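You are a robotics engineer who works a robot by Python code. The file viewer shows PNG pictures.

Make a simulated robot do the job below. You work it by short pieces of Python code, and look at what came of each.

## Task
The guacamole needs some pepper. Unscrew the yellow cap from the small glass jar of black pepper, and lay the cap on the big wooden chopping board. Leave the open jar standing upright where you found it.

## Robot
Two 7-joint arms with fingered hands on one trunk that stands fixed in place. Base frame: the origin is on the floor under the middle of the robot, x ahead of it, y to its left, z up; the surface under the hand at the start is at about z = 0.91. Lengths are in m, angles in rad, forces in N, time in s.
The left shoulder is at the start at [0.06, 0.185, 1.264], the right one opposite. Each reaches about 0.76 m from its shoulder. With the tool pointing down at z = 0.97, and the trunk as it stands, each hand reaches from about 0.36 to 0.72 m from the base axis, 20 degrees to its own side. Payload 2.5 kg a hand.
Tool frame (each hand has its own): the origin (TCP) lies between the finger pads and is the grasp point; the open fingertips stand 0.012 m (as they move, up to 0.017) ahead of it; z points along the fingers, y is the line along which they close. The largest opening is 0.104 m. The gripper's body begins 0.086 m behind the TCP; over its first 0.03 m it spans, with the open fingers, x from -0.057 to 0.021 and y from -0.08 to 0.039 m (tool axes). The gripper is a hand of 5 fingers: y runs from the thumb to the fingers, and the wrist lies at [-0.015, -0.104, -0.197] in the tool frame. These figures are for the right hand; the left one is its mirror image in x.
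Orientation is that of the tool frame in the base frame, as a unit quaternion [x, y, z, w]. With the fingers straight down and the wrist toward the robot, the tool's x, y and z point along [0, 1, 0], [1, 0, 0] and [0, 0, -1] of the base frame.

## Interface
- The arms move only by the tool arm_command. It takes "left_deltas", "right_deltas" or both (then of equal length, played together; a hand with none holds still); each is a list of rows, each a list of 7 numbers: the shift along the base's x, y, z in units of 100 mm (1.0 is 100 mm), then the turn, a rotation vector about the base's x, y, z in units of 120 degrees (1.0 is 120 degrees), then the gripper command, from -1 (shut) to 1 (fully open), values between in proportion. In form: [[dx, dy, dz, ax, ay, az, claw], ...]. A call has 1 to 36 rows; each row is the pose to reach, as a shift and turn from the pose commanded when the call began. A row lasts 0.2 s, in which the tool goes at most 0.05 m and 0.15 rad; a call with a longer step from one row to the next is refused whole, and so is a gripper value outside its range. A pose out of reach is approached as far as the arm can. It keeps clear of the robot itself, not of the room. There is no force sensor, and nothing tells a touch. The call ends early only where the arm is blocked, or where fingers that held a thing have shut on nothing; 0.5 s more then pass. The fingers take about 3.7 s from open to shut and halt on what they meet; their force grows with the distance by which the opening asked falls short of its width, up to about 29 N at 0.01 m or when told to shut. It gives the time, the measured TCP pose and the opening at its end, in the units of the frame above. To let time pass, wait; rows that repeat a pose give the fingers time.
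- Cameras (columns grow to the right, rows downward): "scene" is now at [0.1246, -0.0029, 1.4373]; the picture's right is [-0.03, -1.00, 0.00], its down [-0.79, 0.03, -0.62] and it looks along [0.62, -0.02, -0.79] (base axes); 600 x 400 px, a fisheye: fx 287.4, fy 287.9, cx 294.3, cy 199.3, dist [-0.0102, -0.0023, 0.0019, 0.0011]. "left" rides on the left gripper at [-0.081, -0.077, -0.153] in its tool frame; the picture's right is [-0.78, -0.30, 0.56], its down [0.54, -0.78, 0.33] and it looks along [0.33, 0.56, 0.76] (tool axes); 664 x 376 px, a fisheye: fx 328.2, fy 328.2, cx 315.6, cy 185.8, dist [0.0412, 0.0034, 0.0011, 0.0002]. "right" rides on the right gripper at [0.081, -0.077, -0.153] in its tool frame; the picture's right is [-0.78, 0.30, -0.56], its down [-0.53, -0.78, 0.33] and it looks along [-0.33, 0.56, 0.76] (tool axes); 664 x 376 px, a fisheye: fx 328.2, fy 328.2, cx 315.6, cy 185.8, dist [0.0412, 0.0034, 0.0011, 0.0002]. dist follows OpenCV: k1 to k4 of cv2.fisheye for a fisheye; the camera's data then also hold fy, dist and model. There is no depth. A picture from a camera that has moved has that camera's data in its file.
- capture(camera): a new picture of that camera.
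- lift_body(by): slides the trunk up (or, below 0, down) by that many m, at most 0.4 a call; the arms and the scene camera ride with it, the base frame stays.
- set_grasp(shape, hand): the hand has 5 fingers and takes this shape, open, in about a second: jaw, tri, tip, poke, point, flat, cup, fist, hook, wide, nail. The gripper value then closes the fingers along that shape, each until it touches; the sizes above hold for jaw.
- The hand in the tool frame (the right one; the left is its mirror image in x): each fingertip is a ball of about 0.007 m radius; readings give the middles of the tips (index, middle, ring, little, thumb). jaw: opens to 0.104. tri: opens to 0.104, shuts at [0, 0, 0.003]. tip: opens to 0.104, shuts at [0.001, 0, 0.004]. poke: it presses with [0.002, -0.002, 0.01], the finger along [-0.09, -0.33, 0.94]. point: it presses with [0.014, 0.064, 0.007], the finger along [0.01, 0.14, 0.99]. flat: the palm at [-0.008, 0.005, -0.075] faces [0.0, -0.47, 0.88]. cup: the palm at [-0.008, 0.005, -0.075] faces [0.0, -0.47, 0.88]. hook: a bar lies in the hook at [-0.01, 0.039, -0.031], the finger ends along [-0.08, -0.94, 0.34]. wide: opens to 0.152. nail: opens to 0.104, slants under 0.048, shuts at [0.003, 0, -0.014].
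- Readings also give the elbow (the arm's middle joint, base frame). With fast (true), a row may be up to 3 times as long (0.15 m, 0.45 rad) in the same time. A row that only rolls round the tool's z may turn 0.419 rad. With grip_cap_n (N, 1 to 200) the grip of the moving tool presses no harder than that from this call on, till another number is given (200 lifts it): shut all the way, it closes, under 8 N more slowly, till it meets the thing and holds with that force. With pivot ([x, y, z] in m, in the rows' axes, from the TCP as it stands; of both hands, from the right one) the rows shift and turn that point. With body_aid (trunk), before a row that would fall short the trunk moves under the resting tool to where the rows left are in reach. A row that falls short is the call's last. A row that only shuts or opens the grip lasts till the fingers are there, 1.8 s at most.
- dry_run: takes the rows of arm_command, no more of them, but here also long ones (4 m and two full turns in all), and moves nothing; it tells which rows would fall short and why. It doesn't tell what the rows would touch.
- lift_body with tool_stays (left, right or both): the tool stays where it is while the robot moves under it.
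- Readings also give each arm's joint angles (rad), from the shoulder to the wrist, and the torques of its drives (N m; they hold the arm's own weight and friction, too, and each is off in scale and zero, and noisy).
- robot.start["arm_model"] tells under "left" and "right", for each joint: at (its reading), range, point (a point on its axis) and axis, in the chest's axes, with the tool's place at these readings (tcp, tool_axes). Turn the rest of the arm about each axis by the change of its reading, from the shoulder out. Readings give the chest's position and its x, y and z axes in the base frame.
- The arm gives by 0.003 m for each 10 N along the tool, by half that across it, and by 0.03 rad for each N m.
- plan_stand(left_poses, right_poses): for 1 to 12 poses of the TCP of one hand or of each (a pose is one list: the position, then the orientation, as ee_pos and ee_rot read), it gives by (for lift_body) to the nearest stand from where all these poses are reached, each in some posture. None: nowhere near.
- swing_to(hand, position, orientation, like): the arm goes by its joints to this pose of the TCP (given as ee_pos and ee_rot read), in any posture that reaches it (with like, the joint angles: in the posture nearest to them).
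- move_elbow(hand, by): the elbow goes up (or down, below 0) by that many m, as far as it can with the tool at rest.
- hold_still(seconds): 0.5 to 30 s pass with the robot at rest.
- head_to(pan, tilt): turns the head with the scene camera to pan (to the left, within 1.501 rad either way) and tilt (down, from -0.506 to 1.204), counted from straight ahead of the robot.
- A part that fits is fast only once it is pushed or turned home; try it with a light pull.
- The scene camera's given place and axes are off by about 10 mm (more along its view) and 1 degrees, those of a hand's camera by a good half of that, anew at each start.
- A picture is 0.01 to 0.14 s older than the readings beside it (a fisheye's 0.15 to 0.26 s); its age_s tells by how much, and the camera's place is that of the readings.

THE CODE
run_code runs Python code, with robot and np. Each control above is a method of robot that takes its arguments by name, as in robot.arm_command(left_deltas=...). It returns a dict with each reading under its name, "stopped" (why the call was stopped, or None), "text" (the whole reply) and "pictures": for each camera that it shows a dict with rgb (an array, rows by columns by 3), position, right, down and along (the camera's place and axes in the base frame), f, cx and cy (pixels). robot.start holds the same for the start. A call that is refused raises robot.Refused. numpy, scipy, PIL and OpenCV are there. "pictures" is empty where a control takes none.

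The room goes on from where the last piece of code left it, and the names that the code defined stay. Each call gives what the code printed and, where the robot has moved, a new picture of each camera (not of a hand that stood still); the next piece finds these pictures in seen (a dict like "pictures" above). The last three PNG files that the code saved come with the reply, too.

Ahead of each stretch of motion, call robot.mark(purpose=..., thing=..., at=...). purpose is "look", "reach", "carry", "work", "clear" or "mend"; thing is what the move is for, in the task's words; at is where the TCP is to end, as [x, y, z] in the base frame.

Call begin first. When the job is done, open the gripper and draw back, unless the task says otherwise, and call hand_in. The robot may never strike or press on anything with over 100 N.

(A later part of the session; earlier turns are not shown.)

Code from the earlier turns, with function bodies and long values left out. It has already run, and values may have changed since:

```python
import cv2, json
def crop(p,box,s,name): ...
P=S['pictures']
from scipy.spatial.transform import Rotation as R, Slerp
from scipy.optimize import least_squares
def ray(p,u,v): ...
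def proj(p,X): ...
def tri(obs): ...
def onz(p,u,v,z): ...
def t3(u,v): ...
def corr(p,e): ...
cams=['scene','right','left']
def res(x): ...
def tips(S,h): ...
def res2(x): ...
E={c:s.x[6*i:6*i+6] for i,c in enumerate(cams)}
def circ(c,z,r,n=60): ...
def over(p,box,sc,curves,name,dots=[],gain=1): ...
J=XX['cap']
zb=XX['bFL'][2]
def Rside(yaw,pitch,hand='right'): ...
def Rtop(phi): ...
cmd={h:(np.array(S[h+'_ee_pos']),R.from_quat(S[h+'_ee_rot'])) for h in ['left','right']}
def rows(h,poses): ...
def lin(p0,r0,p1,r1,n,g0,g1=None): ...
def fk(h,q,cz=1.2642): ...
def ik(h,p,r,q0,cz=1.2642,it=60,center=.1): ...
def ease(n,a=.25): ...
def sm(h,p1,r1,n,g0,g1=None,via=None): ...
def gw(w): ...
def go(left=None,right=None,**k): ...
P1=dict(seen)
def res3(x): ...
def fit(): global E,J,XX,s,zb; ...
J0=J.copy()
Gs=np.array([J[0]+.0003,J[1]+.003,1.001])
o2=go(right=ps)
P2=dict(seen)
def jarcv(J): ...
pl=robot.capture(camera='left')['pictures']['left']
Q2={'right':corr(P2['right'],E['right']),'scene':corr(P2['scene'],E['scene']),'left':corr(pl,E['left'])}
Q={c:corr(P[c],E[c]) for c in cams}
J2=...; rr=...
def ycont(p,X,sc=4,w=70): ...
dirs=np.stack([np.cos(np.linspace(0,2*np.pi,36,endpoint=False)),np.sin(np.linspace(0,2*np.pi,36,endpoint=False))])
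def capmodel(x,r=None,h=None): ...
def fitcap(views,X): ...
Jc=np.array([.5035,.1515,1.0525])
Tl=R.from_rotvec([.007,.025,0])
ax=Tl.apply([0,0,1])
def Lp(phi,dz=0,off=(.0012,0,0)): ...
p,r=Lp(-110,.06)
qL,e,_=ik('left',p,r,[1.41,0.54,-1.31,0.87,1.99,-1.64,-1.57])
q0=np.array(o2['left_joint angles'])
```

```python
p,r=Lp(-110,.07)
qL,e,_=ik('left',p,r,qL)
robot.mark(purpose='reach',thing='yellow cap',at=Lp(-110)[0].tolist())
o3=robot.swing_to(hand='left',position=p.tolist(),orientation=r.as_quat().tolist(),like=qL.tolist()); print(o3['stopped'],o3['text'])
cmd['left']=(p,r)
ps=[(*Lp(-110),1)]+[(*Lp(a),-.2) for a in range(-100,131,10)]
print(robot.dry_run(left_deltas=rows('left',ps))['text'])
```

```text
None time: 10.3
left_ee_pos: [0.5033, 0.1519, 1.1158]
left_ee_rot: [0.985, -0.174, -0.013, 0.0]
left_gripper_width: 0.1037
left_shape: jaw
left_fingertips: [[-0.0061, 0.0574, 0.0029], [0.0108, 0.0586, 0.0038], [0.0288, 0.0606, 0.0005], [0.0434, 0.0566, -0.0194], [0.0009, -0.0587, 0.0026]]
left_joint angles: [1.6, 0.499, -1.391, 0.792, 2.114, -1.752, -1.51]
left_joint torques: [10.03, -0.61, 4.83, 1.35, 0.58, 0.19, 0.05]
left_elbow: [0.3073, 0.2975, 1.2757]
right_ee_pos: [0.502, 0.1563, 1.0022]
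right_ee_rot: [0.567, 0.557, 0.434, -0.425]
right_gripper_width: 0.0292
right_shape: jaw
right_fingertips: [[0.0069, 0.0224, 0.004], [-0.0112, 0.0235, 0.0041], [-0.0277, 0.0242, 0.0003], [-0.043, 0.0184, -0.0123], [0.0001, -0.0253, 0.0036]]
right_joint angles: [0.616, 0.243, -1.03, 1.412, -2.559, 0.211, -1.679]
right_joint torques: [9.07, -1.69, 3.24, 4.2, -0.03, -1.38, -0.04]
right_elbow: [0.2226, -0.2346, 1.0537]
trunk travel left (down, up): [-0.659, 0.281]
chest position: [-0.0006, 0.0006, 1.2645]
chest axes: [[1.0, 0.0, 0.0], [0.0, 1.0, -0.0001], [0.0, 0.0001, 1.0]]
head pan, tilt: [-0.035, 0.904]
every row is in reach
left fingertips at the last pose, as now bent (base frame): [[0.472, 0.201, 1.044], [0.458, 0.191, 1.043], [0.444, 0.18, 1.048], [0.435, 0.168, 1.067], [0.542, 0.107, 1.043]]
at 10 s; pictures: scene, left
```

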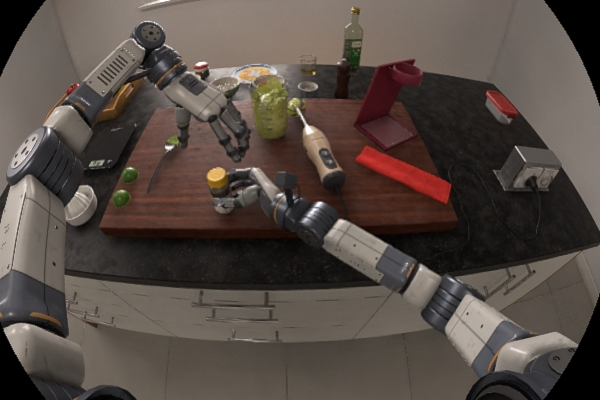

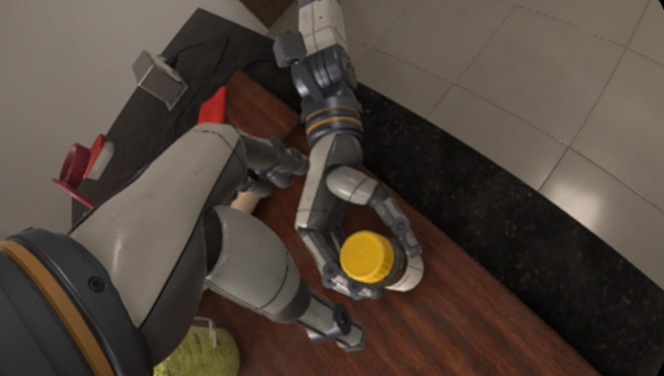

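```python
P3=dict(seen); P3['right']=robot.capture(camera='right')['pictures']['right']
Q3={c:corr(P3[c],E[c]) for c in cams}
def capcv(dz=0): return [Tl.apply(circ([0,0],dz,.0195))+Jc,Tl.apply(circ([0,0],dz-.018,.0195))+Jc]
over(Q3['left'],(270,130,450,370),5,capcv(),'a.png',dots=[Jc,*tips(o3,'right'),*tips(o3,'left')],gain=1.5)
over(Q3['scene'],(160,100,300,230),7,capcv(),'b.png',dots=[Jc,*tips(o3,'left')],gain=1.5)
over(Q3['right'],(0,0,664,376),3,capcv(),'c.png',dots=[Jc,*tips(o3,'left')],gain=1.3)
print(fitcap(list(Q3.values())+[Q2['left']],Jc))
for lo,hi in ((-120,140),(-130,150)):
    ps=[(*Lp(lo),1)]+[(*Lp(a),-.2) for a in range(lo+10,hi+1,10)]
    print(lo,hi,len(ps),robot.dry_run(left_deltas=rows('left',ps))['text'])
```

```text
(array([ 0.5005,  0.151 ,  1.0538, -0.0085,  0.0067,  0.0195,  0.0178]), np.float64(1.4874305298237644))
-120 140 27 every row is in reach
left fingertips at the last pose, as now bent (base frame): [[0.463, 0.194, 1.044], [0.452, 0.182, 1.044], [0.44, 0.17, 1.048], [0.433, 0.156, 1.067], [0.549, 0.115, 1.043]]
-130 150 29 left hand would fall short: row 29 (row 29: joint 3, 6 at its end (1 is at the shoulder); short by 0.001 m and 0.175 rad; no clear posture reaches the last pose from here; it does with the tool turned by [-0.122, -0.227, 0.0] rad about the base axes; with body_aid the robot looks for a place from which the rows are in reach)
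left fingertips at the last pose, as now bent (base frame): [[0.457, 0.187, 1.044], [0.447, 0.173, 1.044], [0.438, 0.158, 1.048], [0.434, 0.144, 1.067], [0.555, 0.123, 1.043]]
at 10 s; pictures: scene, a.png, b.png, c.png
```

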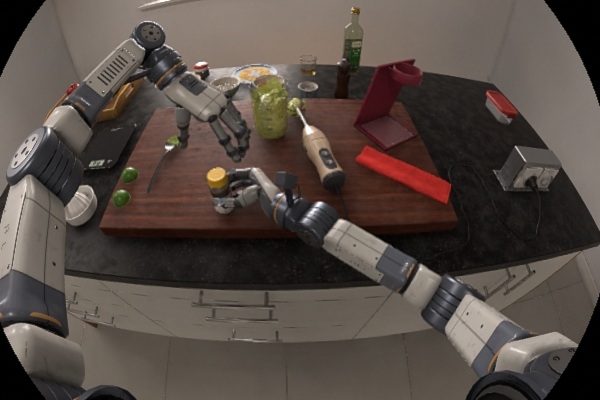

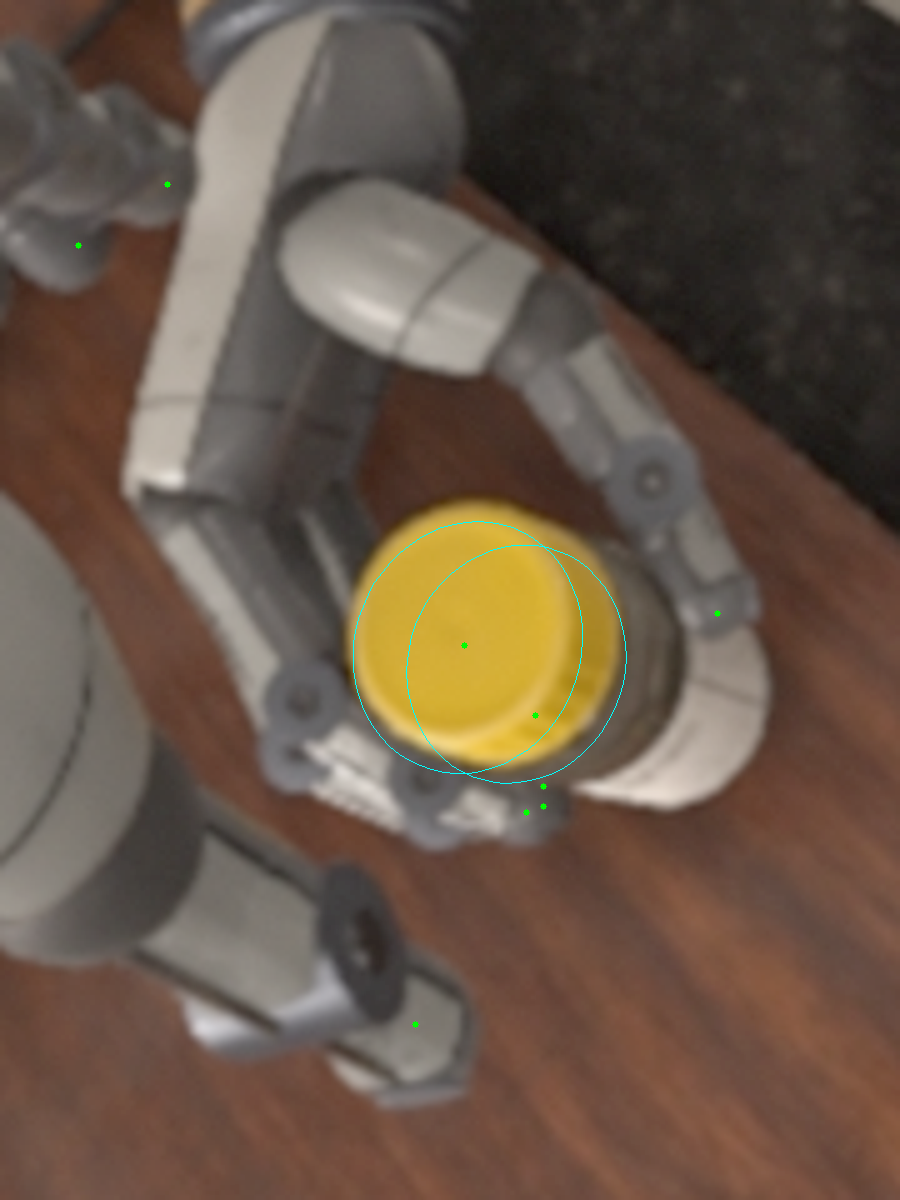

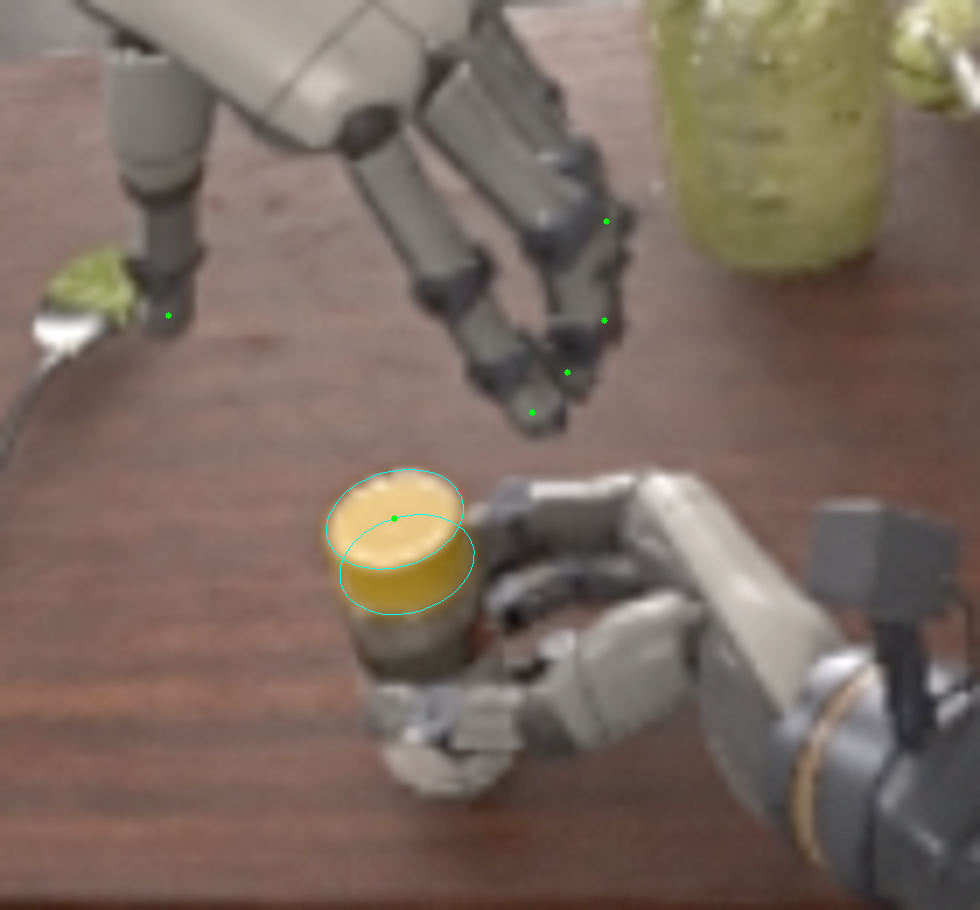

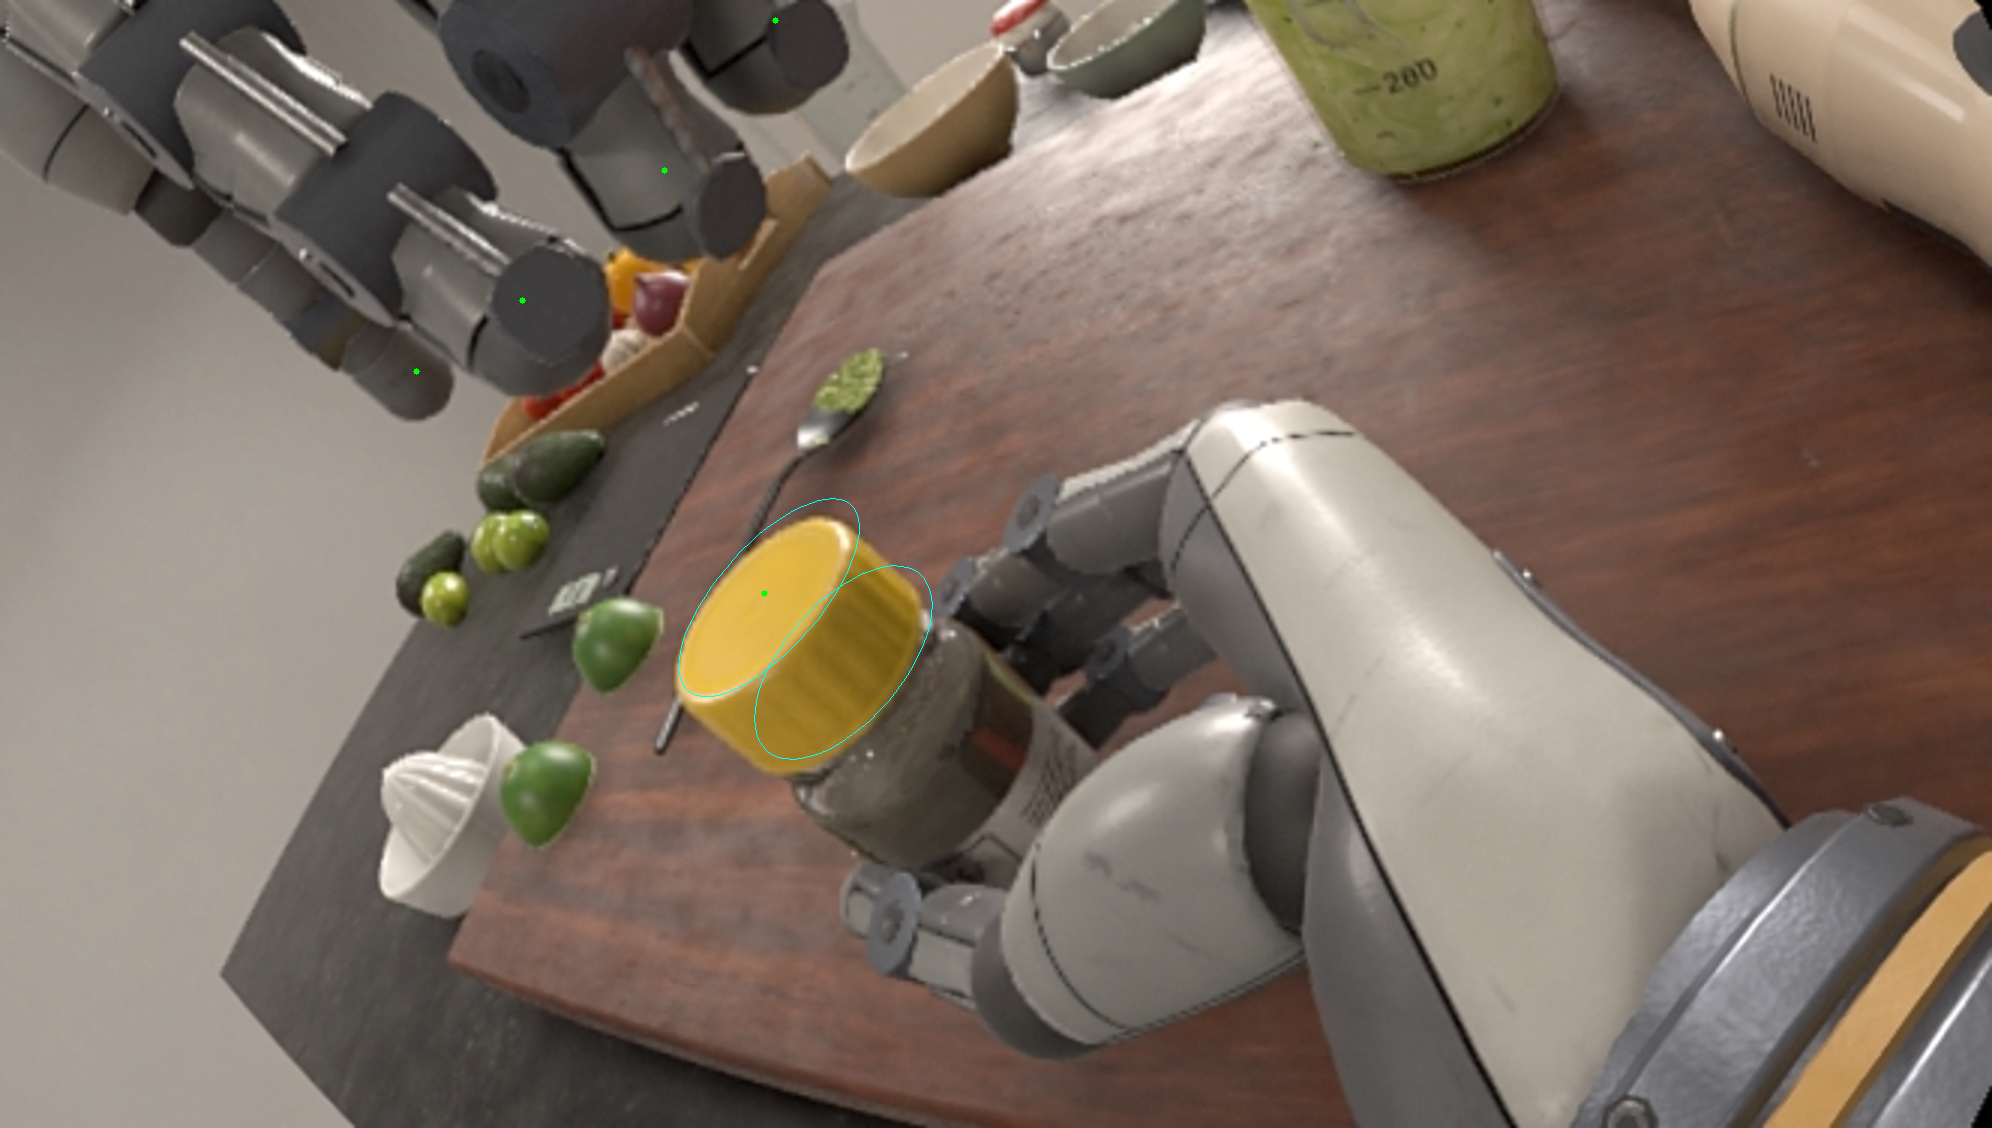

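```python
Jc=np.array([.5018,.1508,1.0525]); Tl=R.from_rotvec([.010,.018,0]); ax=Tl.apply([0,0,1])
p,r=Lp(-120)
robot.mark(purpose='reach',thing='yellow cap',at=p.tolist())
ps=sm('left',p,r,8,gw(.06))+[(p,r,-1)]
o4=go(left=ps)
P4=dict(o4['pictures']) if o4['pictures'] else {}
for c in cams: P4[c]=robot.capture(camera=c)['pictures'][c]
def show(Pn,o):
    over(corr(Pn['left'],E['left']),(250,130,470,370),4,capcv(),'a.png',dots=[Jc,*tips(o,'left')],gain=1.5)
    over(corr(Pn['scene'],E['scene']),(170,130,290,235),8,capcv(),'b.png',dots=[Jc,*tips(o,'left')],gain=1.5)
    over(corr(Pn['right'],E['right']),(170,110,420,360),4,capcv(),'c.png',dots=[Jc,*tips(o,'left')],gain=1.5)
show(P4,o4)
```

```text
None
time: 14.2
left_ee_pos: [0.5008, 0.1523, 1.0462]
left_ee_rot: [0.965, -0.261, -0.009, -0.003]
left_gripper_width: 0.0292
left_shape: jaw
left_fingertips: [[-0.0059, 0.0244, 0.0042], [0.0123, 0.0233, 0.0039], [0.0263, 0.0158, 0.0002], [0.0428, 0.0175, -0.0112], [0.0, -0.0233, 0.003]]
left_joint angles: [1.473, 0.419, -1.398, 0.675, 2.037, -1.765, -1.777]
left_joint torques: [11.05, -0.89, 4.1, 0.77, 0.53, -0.08, 0.02]
left_elbow: [0.3127, 0.2775, 1.2406]
right_ee_pos: [0.5021, 0.1563, 1.0021]
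right_ee_rot: [0.566, 0.557, 0.435, -0.425]
right_gripper_width: 0.0291
right_shape: jaw
right_fingertips: [[0.0069, 0.0224, 0.004], [-0.0105, 0.0238, 0.0039], [-0.0273, 0.0255, 0.0002], [-0.043, 0.0184, -0.0123], [-0.0008, -0.0242, 0.0022]]
right_joint angles: [0.618, 0.243, -1.031, 1.412, -2.557, 0.209, -1.677]
right_joint torques: [8.95, -1.99, 3.36, 4.59, -0.09, -1.33, -0.07]
right_elbow: [0.2253, -0.2321, 1.0575]
left joints allow a turn about the tool's z of: [0.175, -4.363]
trunk travel left (down, up): [-0.659, 0.281]
chest position: [-0.0005, 0.0005, 1.2645]
chest axes: [[1.0, 0.0, -0.0001], [0.0, 1.0, 0.0], [0.0001, 0.0, 1.0]]
head pan, tilt: [-0.035, 0.904]
at 14 s; pictures: scene, left, a.png, b.png, c.png
```

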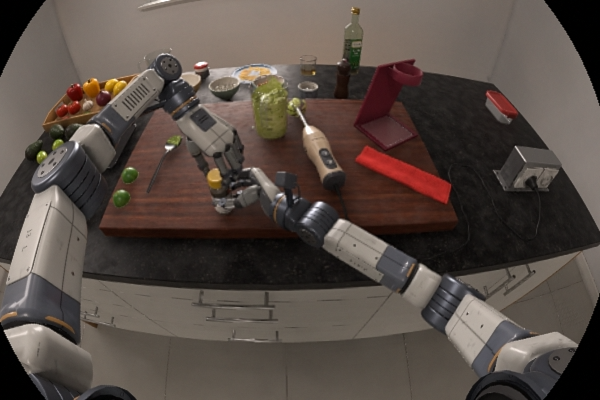

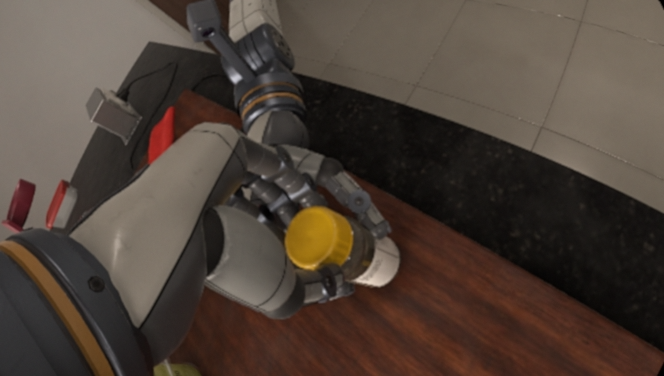

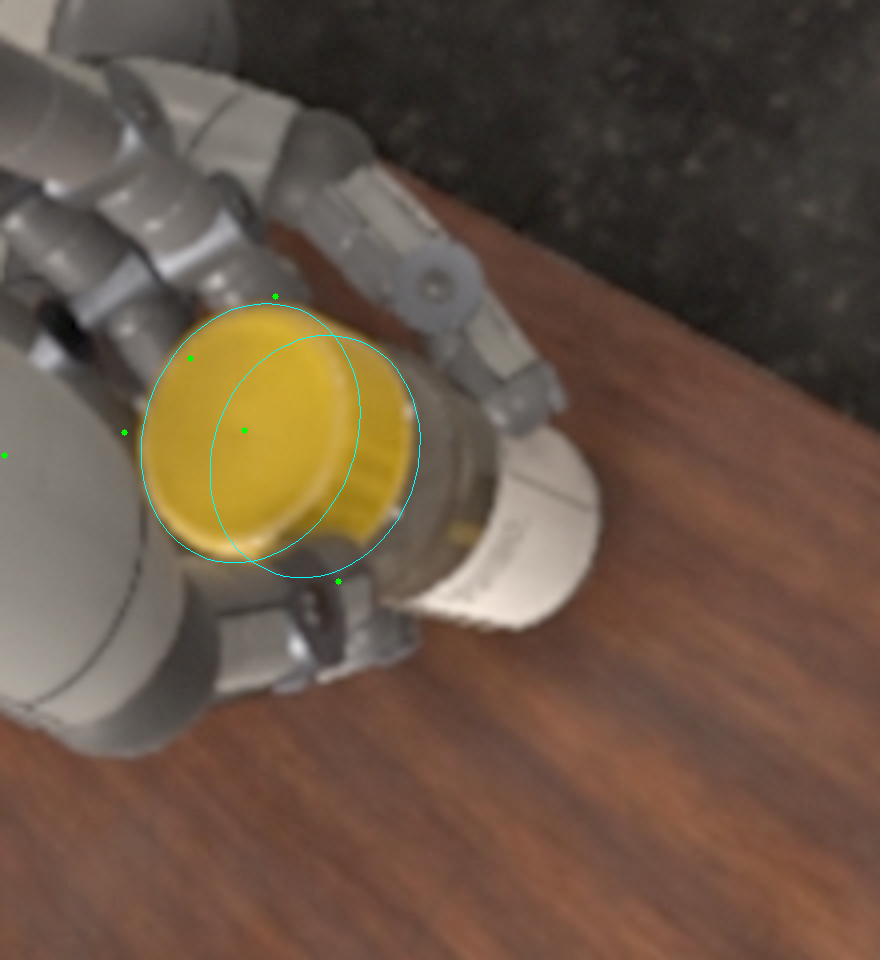

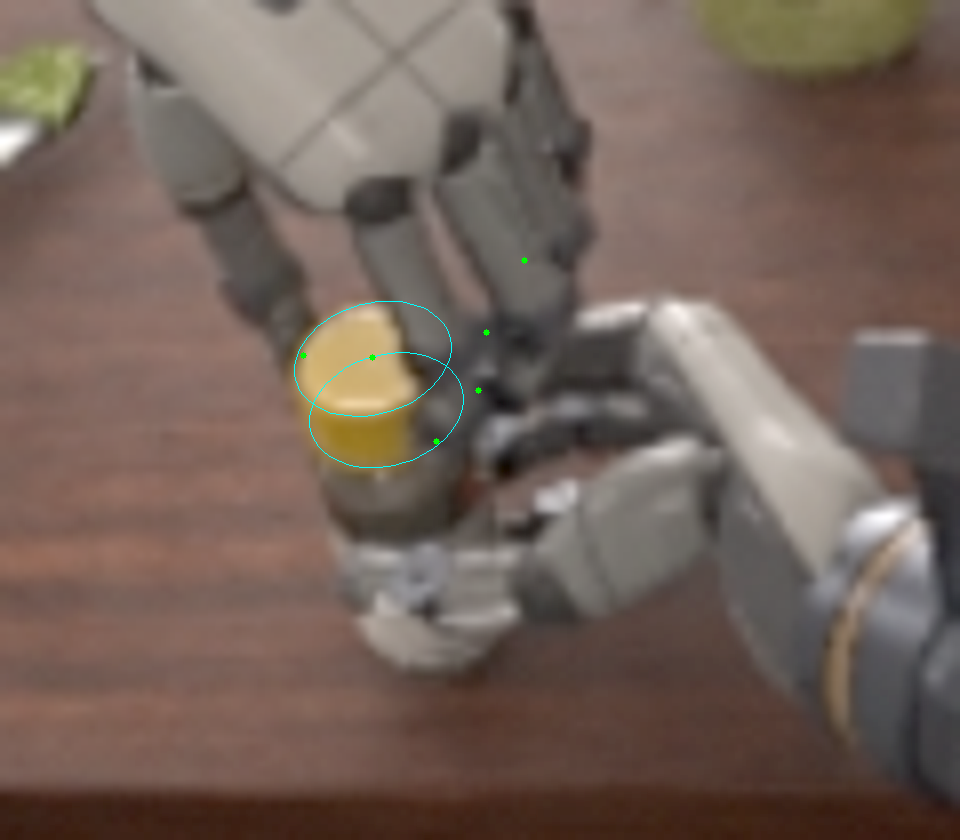

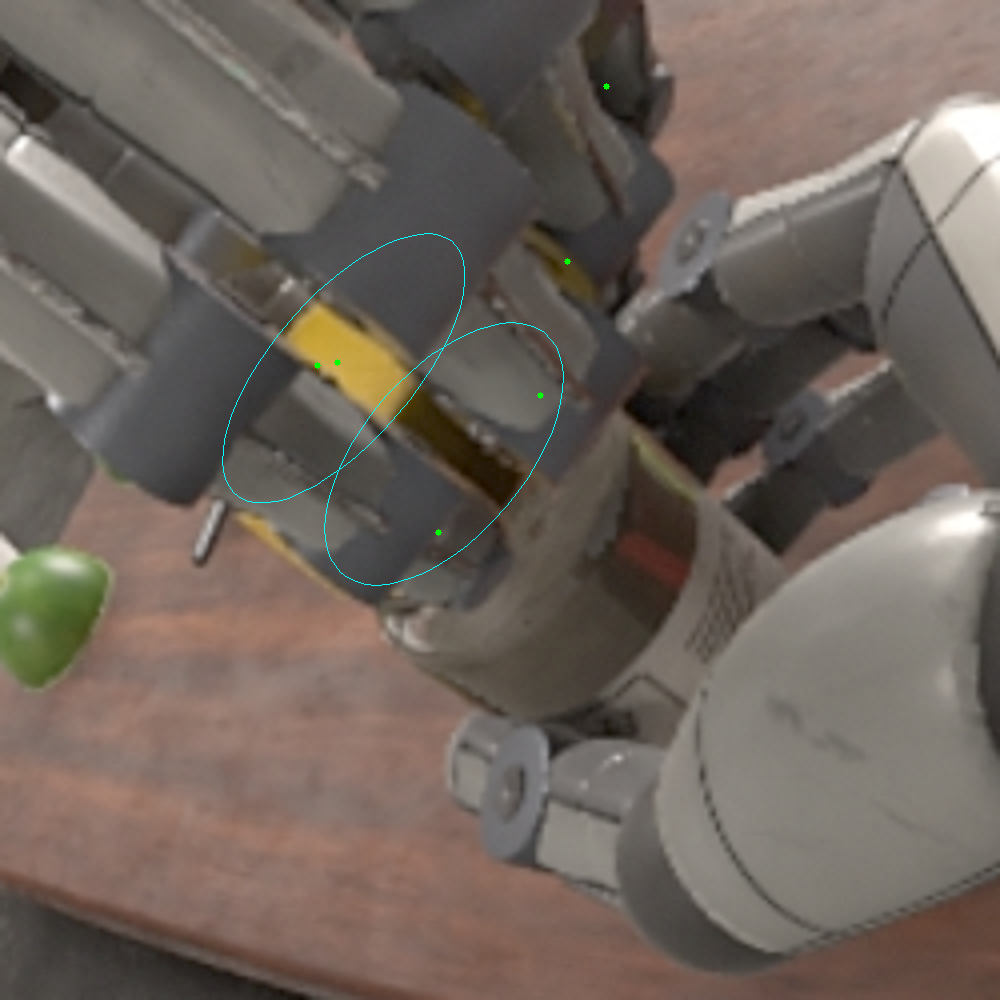

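```python
pitch=.003/360
robot.mark(purpose='work',thing='yellow cap',at=Lp(135,255*pitch)[0].tolist())
ps=[(*Lp(a,(a+120)*pitch),-1) for a in (-117,-112,-106,-99,-91,-83,-75,-67,-60)]
o5=go(left=ps)
def snap(): return {c:robot.capture(camera=c)['pictures'][c] for c in cams}
P5=snap(); show(P5,o5)
```

```text
None
time: 16.6
left_ee_pos: [0.5011, 0.1453, 1.0478]
left_ee_rot: [0.967, 0.253, -0.009, 0.002]
left_gripper_width: 0.0257
left_shape: jaw
left_fingertips: [[-0.007, 0.0248, 0.0027], [0.0107, 0.0235, 0.0043], [0.0263, 0.0158, 0.0002], [0.0428, 0.0175, -0.0112], [0.001, -0.0213, 0.0025]]
left_joint angles: [1.459, 0.892, -1.473, 1.527, 1.815, -1.007, -0.511]
left_joint torques: [8.48, 2.09, 4.97, -2.74, -0.7, -0.61, 0.07]
left_elbow: [0.2414, 0.3815, 1.2456]
right_ee_pos: [0.4981, 0.1607, 1.0018]
right_ee_rot: [0.56, 0.563, 0.432, -0.427]
right_gripper_width: 0.0242
right_shape: jaw
right_fingertips: [[0.0042, 0.0143, 0.0021], [-0.0095, 0.0128, 0.0008], [-0.0273, 0.017, -0.0015], [-0.043, 0.0199, -0.0132], [0.0021, -0.016, 0.0014]]
right_joint angles: [0.63, 0.239, -1.051, 1.408, -2.546, 0.204, -1.681]
right_joint torques: [10.15, 2.47, 5.79, 2.16, -0.07, -1.17, 0.16]
right_elbow: [0.2247, -0.2302, 1.0524]
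left joints allow a turn about the tool's z of: [1.222, -3.491]
trunk travel left (down, up): [-0.659, 0.281]
chest position: [-0.0005, 0.0005, 1.2639]
chest axes: [[1.0, 0.0, -0.0002], [0.0, 1.0, 0.0], [0.0002, 0.0, 1.0]]
head pan, tilt: [-0.035, 0.904]
at 17 s; pictures: scene, right, left, a.png, b.png, c.png
```

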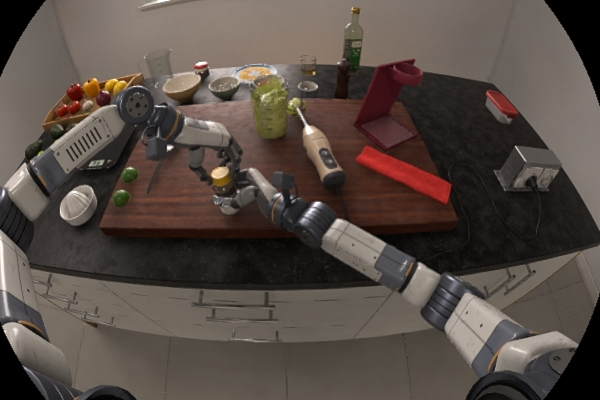

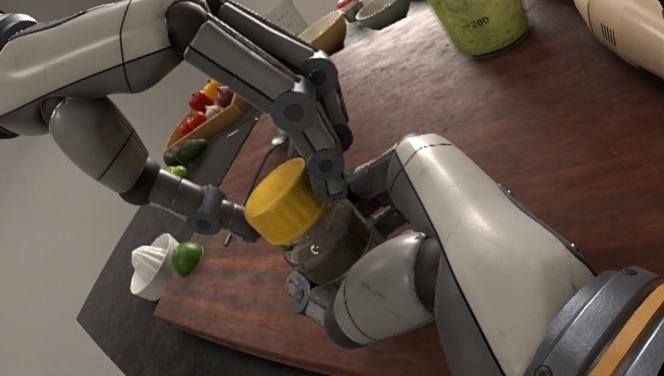

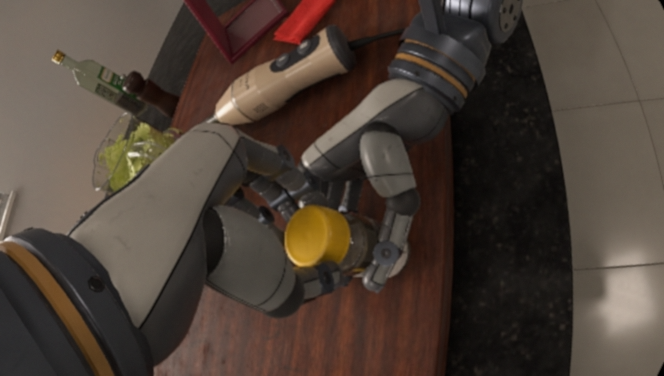

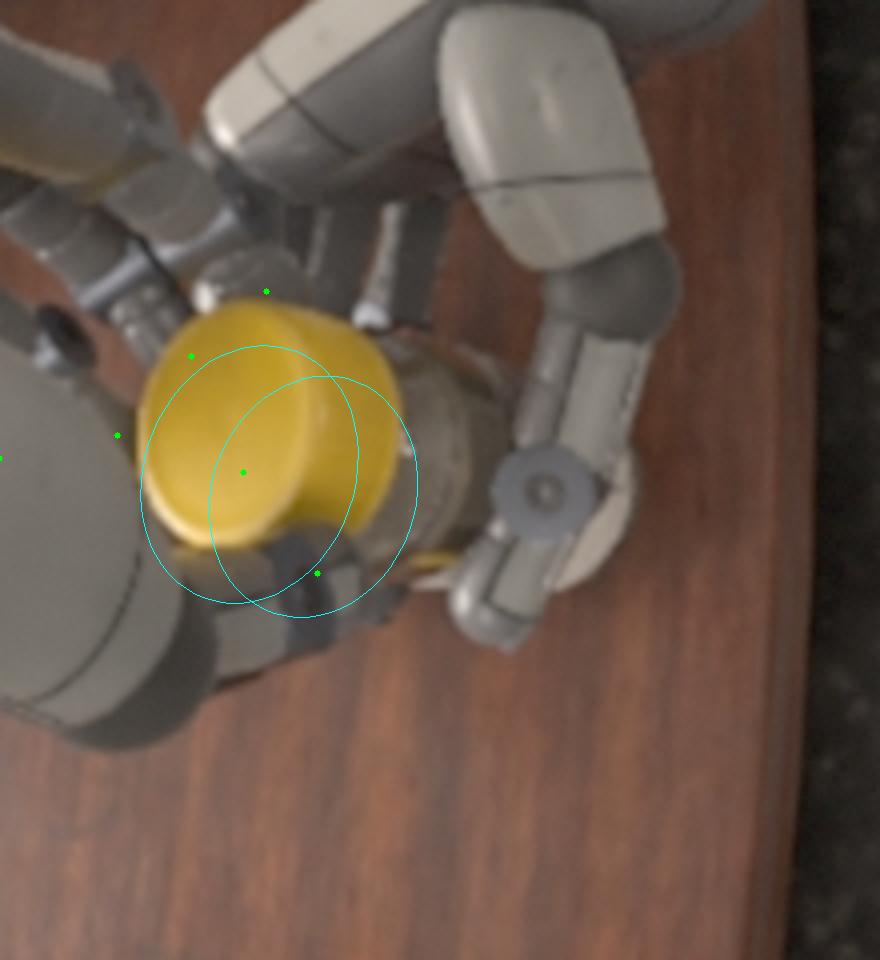

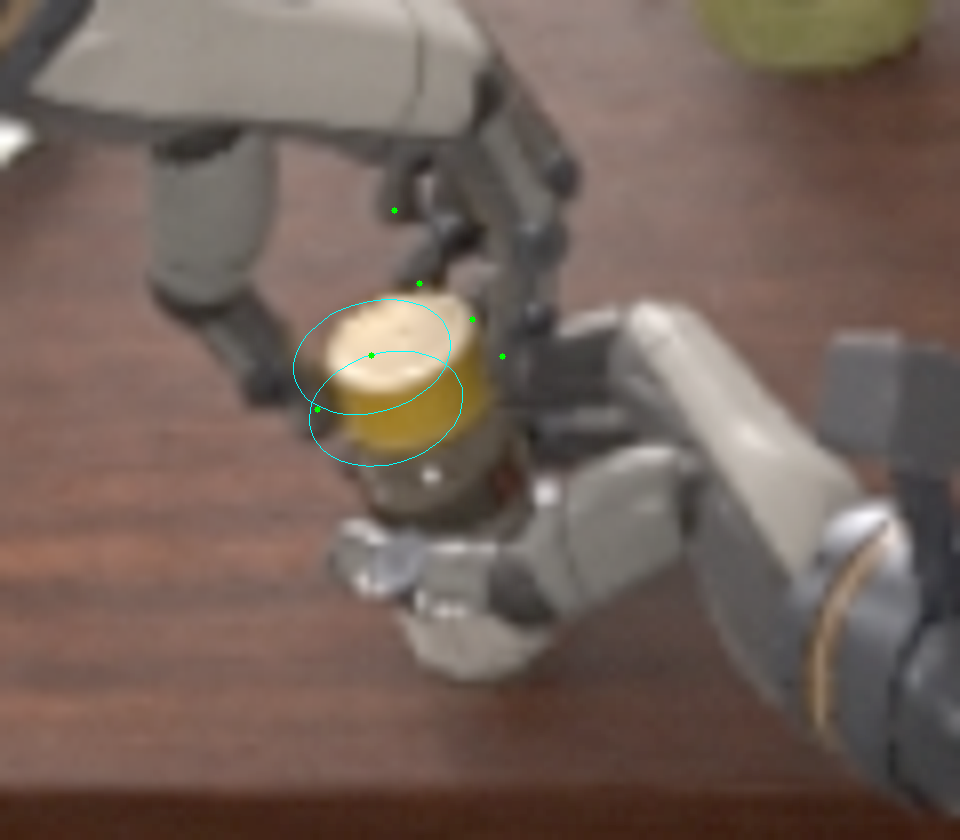

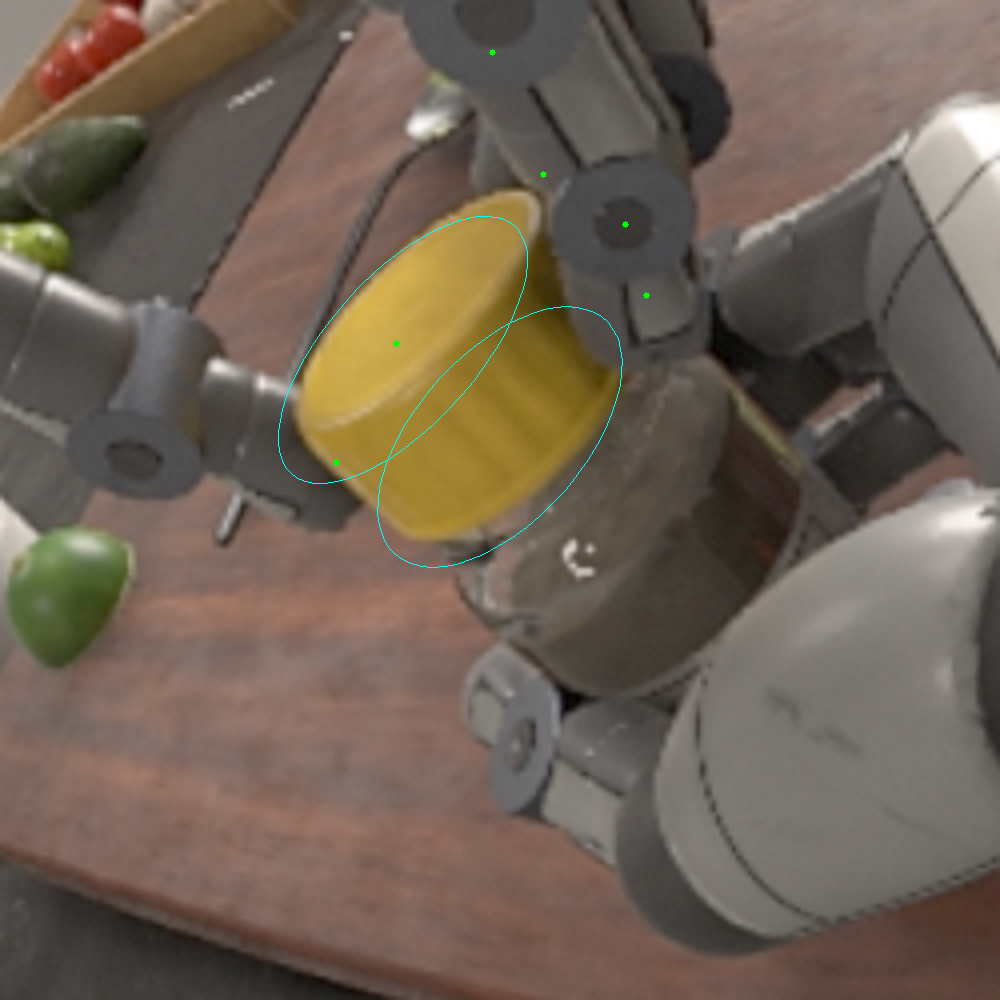

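```python
Q5={c:corr(P5[c],E[c]) for c in cams}; Q4={c:corr(P4[c],E[c]) for c in cams}
def jac(h,q):
    tp,tR,ps,a=fk(h,q); return np.vstack([np.cross(a,tp-ps).T,a.T])
def wrench(h,o,oref):
    Jm=jac(h,o[h+'_joint angles']); dt=np.array(o[h+'_joint torques'])-np.array(oref[h+'_joint torques']); w=1/np.array([.5,.5,.4,.4,.1,.1,.05])
    return -np.linalg.lstsq(Jm.T*w[:,None],dt*w,rcond=.02)[0]
print('ext on right',wrench('right',o5,o3),wrench('right',o4,o3))
J5,rr=tri([(Q5['left'],(250+226/4-.5,130+424/4-.5)),(Q5['scene'],(170+401/8-.5,130+340/8-.5)),(Q5['right'],(170+421/4-.5,110+310/4-.5))]);print(J5,rr)
over(Q5['left'],(330,190,430,310),8,[],'a.png',gain=2)
over(Q5['scene'],(200,160,260,220),16,[circ(J0,zb,.022)],'b.png',gain=1.8)
over(Q5['right'],(280,190,400,310),8,[],'c.png',gain=2.2)
print(onz(Q5['scene'],170+468/8-.5,130+678/8-.5,.958),onz(Q4['scene'],170+428/8-.5,130+668/8-.5,.958))
print(tips(o5,'right'));print(tips(o5,'left'))
```

```text
ext on right [-3.9453  8.0733 -0.5389 -0.0505 -0.2646 -0.4878] [ 0.2208 -1.1176 -0.4955  0.1965 -0.0229  0.2895]
[0.5035 0.1438 1.0555] [array([ 0.6, -0.6]), array([-0.3,  0.1]), array([ 0.7, -1.1])]
[0.4748 0.1409 0.958 ] [0.4787 0.1525 0.958 ]
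[[0.5124 0.1638 1.0054]
 [0.511  0.159  0.9925]
 [0.5153 0.1521 0.976 ]
 [0.5183 0.1367 0.9639]
 [0.4821 0.1626 1.0033]]
[[0.5071 0.1202 1.0452]
 [0.5219 0.13   1.0433]
 [0.5318 0.1444 1.0471]
 [0.5472 0.1511 1.0582]
 [0.4915 0.1643 1.0453]]
at 17 s; pictures: a.png, b.png, c.png
```

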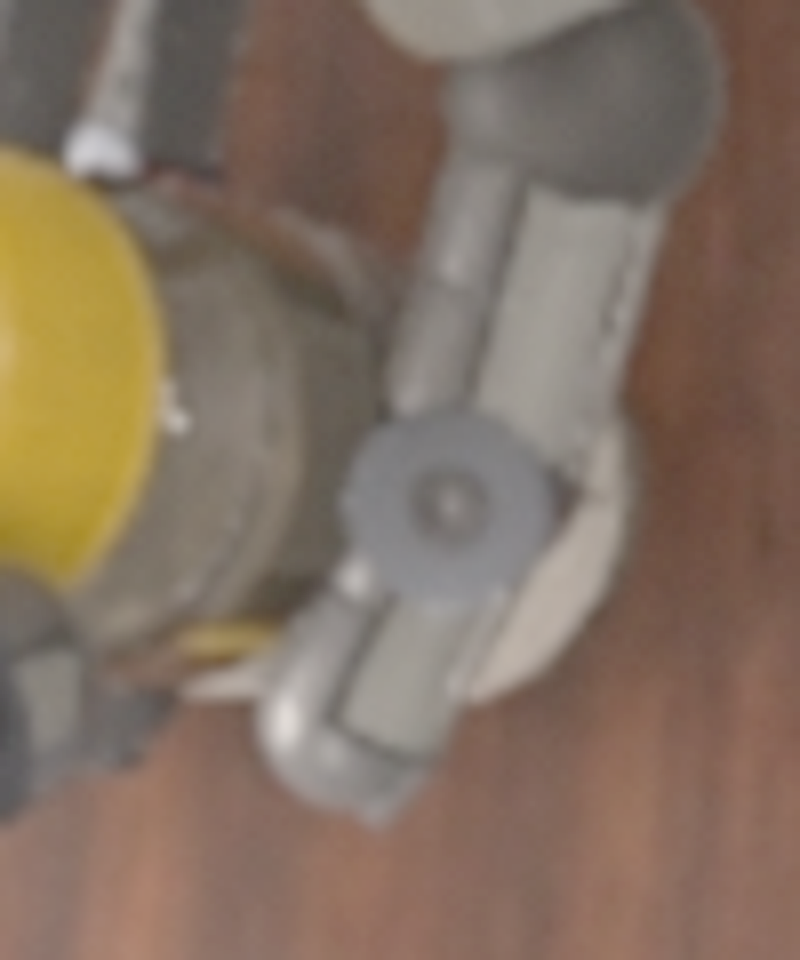

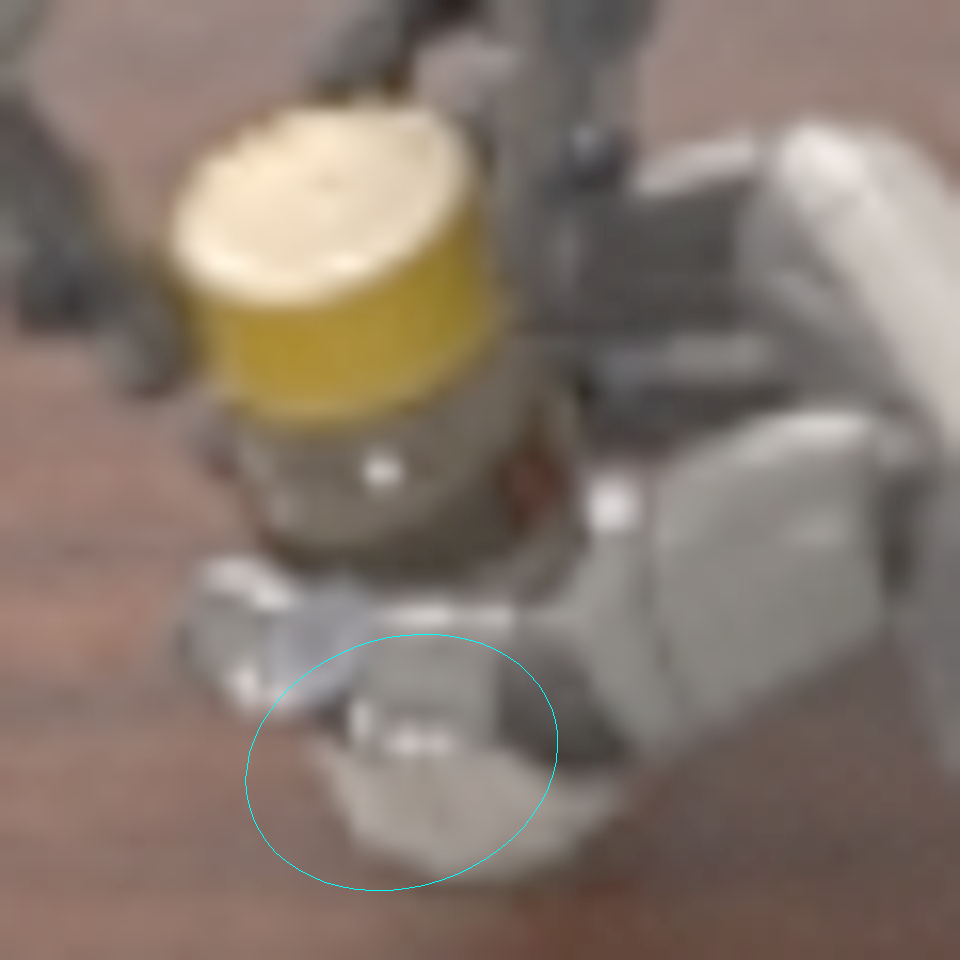

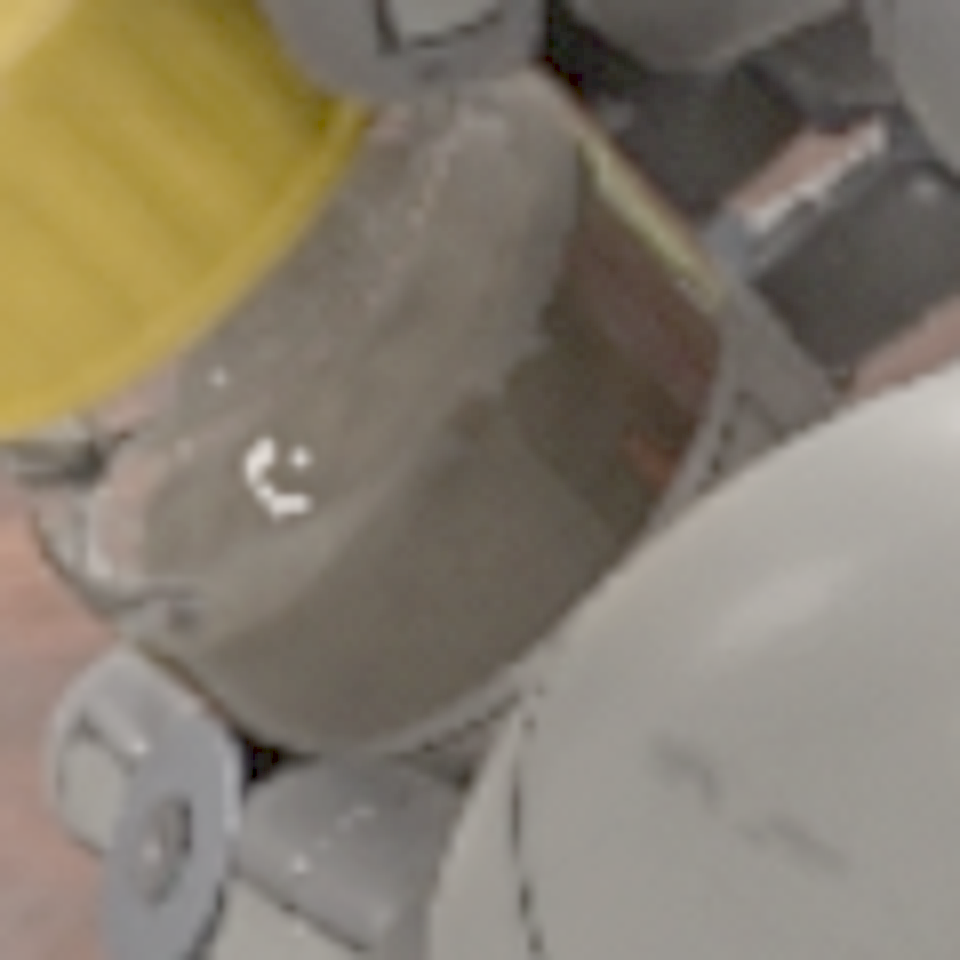

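```python
robot.mark(purpose='mend',thing='small glass jar of black pepper',at=[float(Gs[0]),.147,1.001])
pR,rR=cmd['right']; pL,rL=cmd['left']
pL2=pL+[0,0,-.001]
o6=go(right=[(pR,rR,gw(.066))]*3,left=[(pL,rL,-1),(pL2,rL,-1),(pL2,rL,gw(.06))])
P6=snap(); show(P6,o6)
```

```text
None
time: 18.9
left_ee_pos: [0.5008, 0.1496, 1.0457]
left_ee_rot: [0.966, 0.258, -0.007, -0.006]
left_gripper_width: 0.0597
left_shape: jaw
left_fingertips: [[-0.0063, 0.0382, 0.0036], [0.0106, 0.037, 0.0036], [0.0273, 0.037, 0.0015], [0.0421, 0.0401, -0.0122], [-0.001, -0.0373, 0.0026]]
left_joint angles: [1.466, 0.895, -1.496, 1.529, 1.803, -0.998, -0.503]
left_joint torques: [8.85, -0.32, 6.92, 0.86, 0.24, 0.69, -0.01]
left_elbow: [0.2419, 0.384, 1.2484]
right_ee_pos: [0.5005, 0.157, 1.0011]
right_ee_rot: [0.566, 0.556, 0.436, -0.425]
right_gripper_width: 0.066
right_shape: jaw
right_fingertips: [[0.0053, 0.0405, 0.0042], [-0.0113, 0.0397, 0.004], [-0.0278, 0.0407, 0.0002], [-0.0426, 0.0424, -0.0117], [0.0004, -0.041, 0.0033]]
right_joint angles: [0.616, 0.243, -1.031, 1.408, -2.557, 0.206, -1.679]
right_joint torques: [8.84, -1.88, 2.91, 4.24, -0.06, -1.11, -0.1]
right_elbow: [0.2251, -0.2334, 1.0546]
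left joints allow a turn about the tool's z of: [1.222, -3.491]
right joints allow a turn about the tool's z of: [2.094, -1.047]
trunk travel left (down, up): [-0.659, 0.281]
chest position: [0.0011, 0.0001, 1.2654]
chest axes: [[1.0, 0.0, 0.0], [0.0, 1.0, 0.0], [0.0, 0.0, 1.0]]
head pan, tilt: [-0.035, 0.904]
at 19 s; pictures: scene, right, left, a.png, b.png, c.png
```

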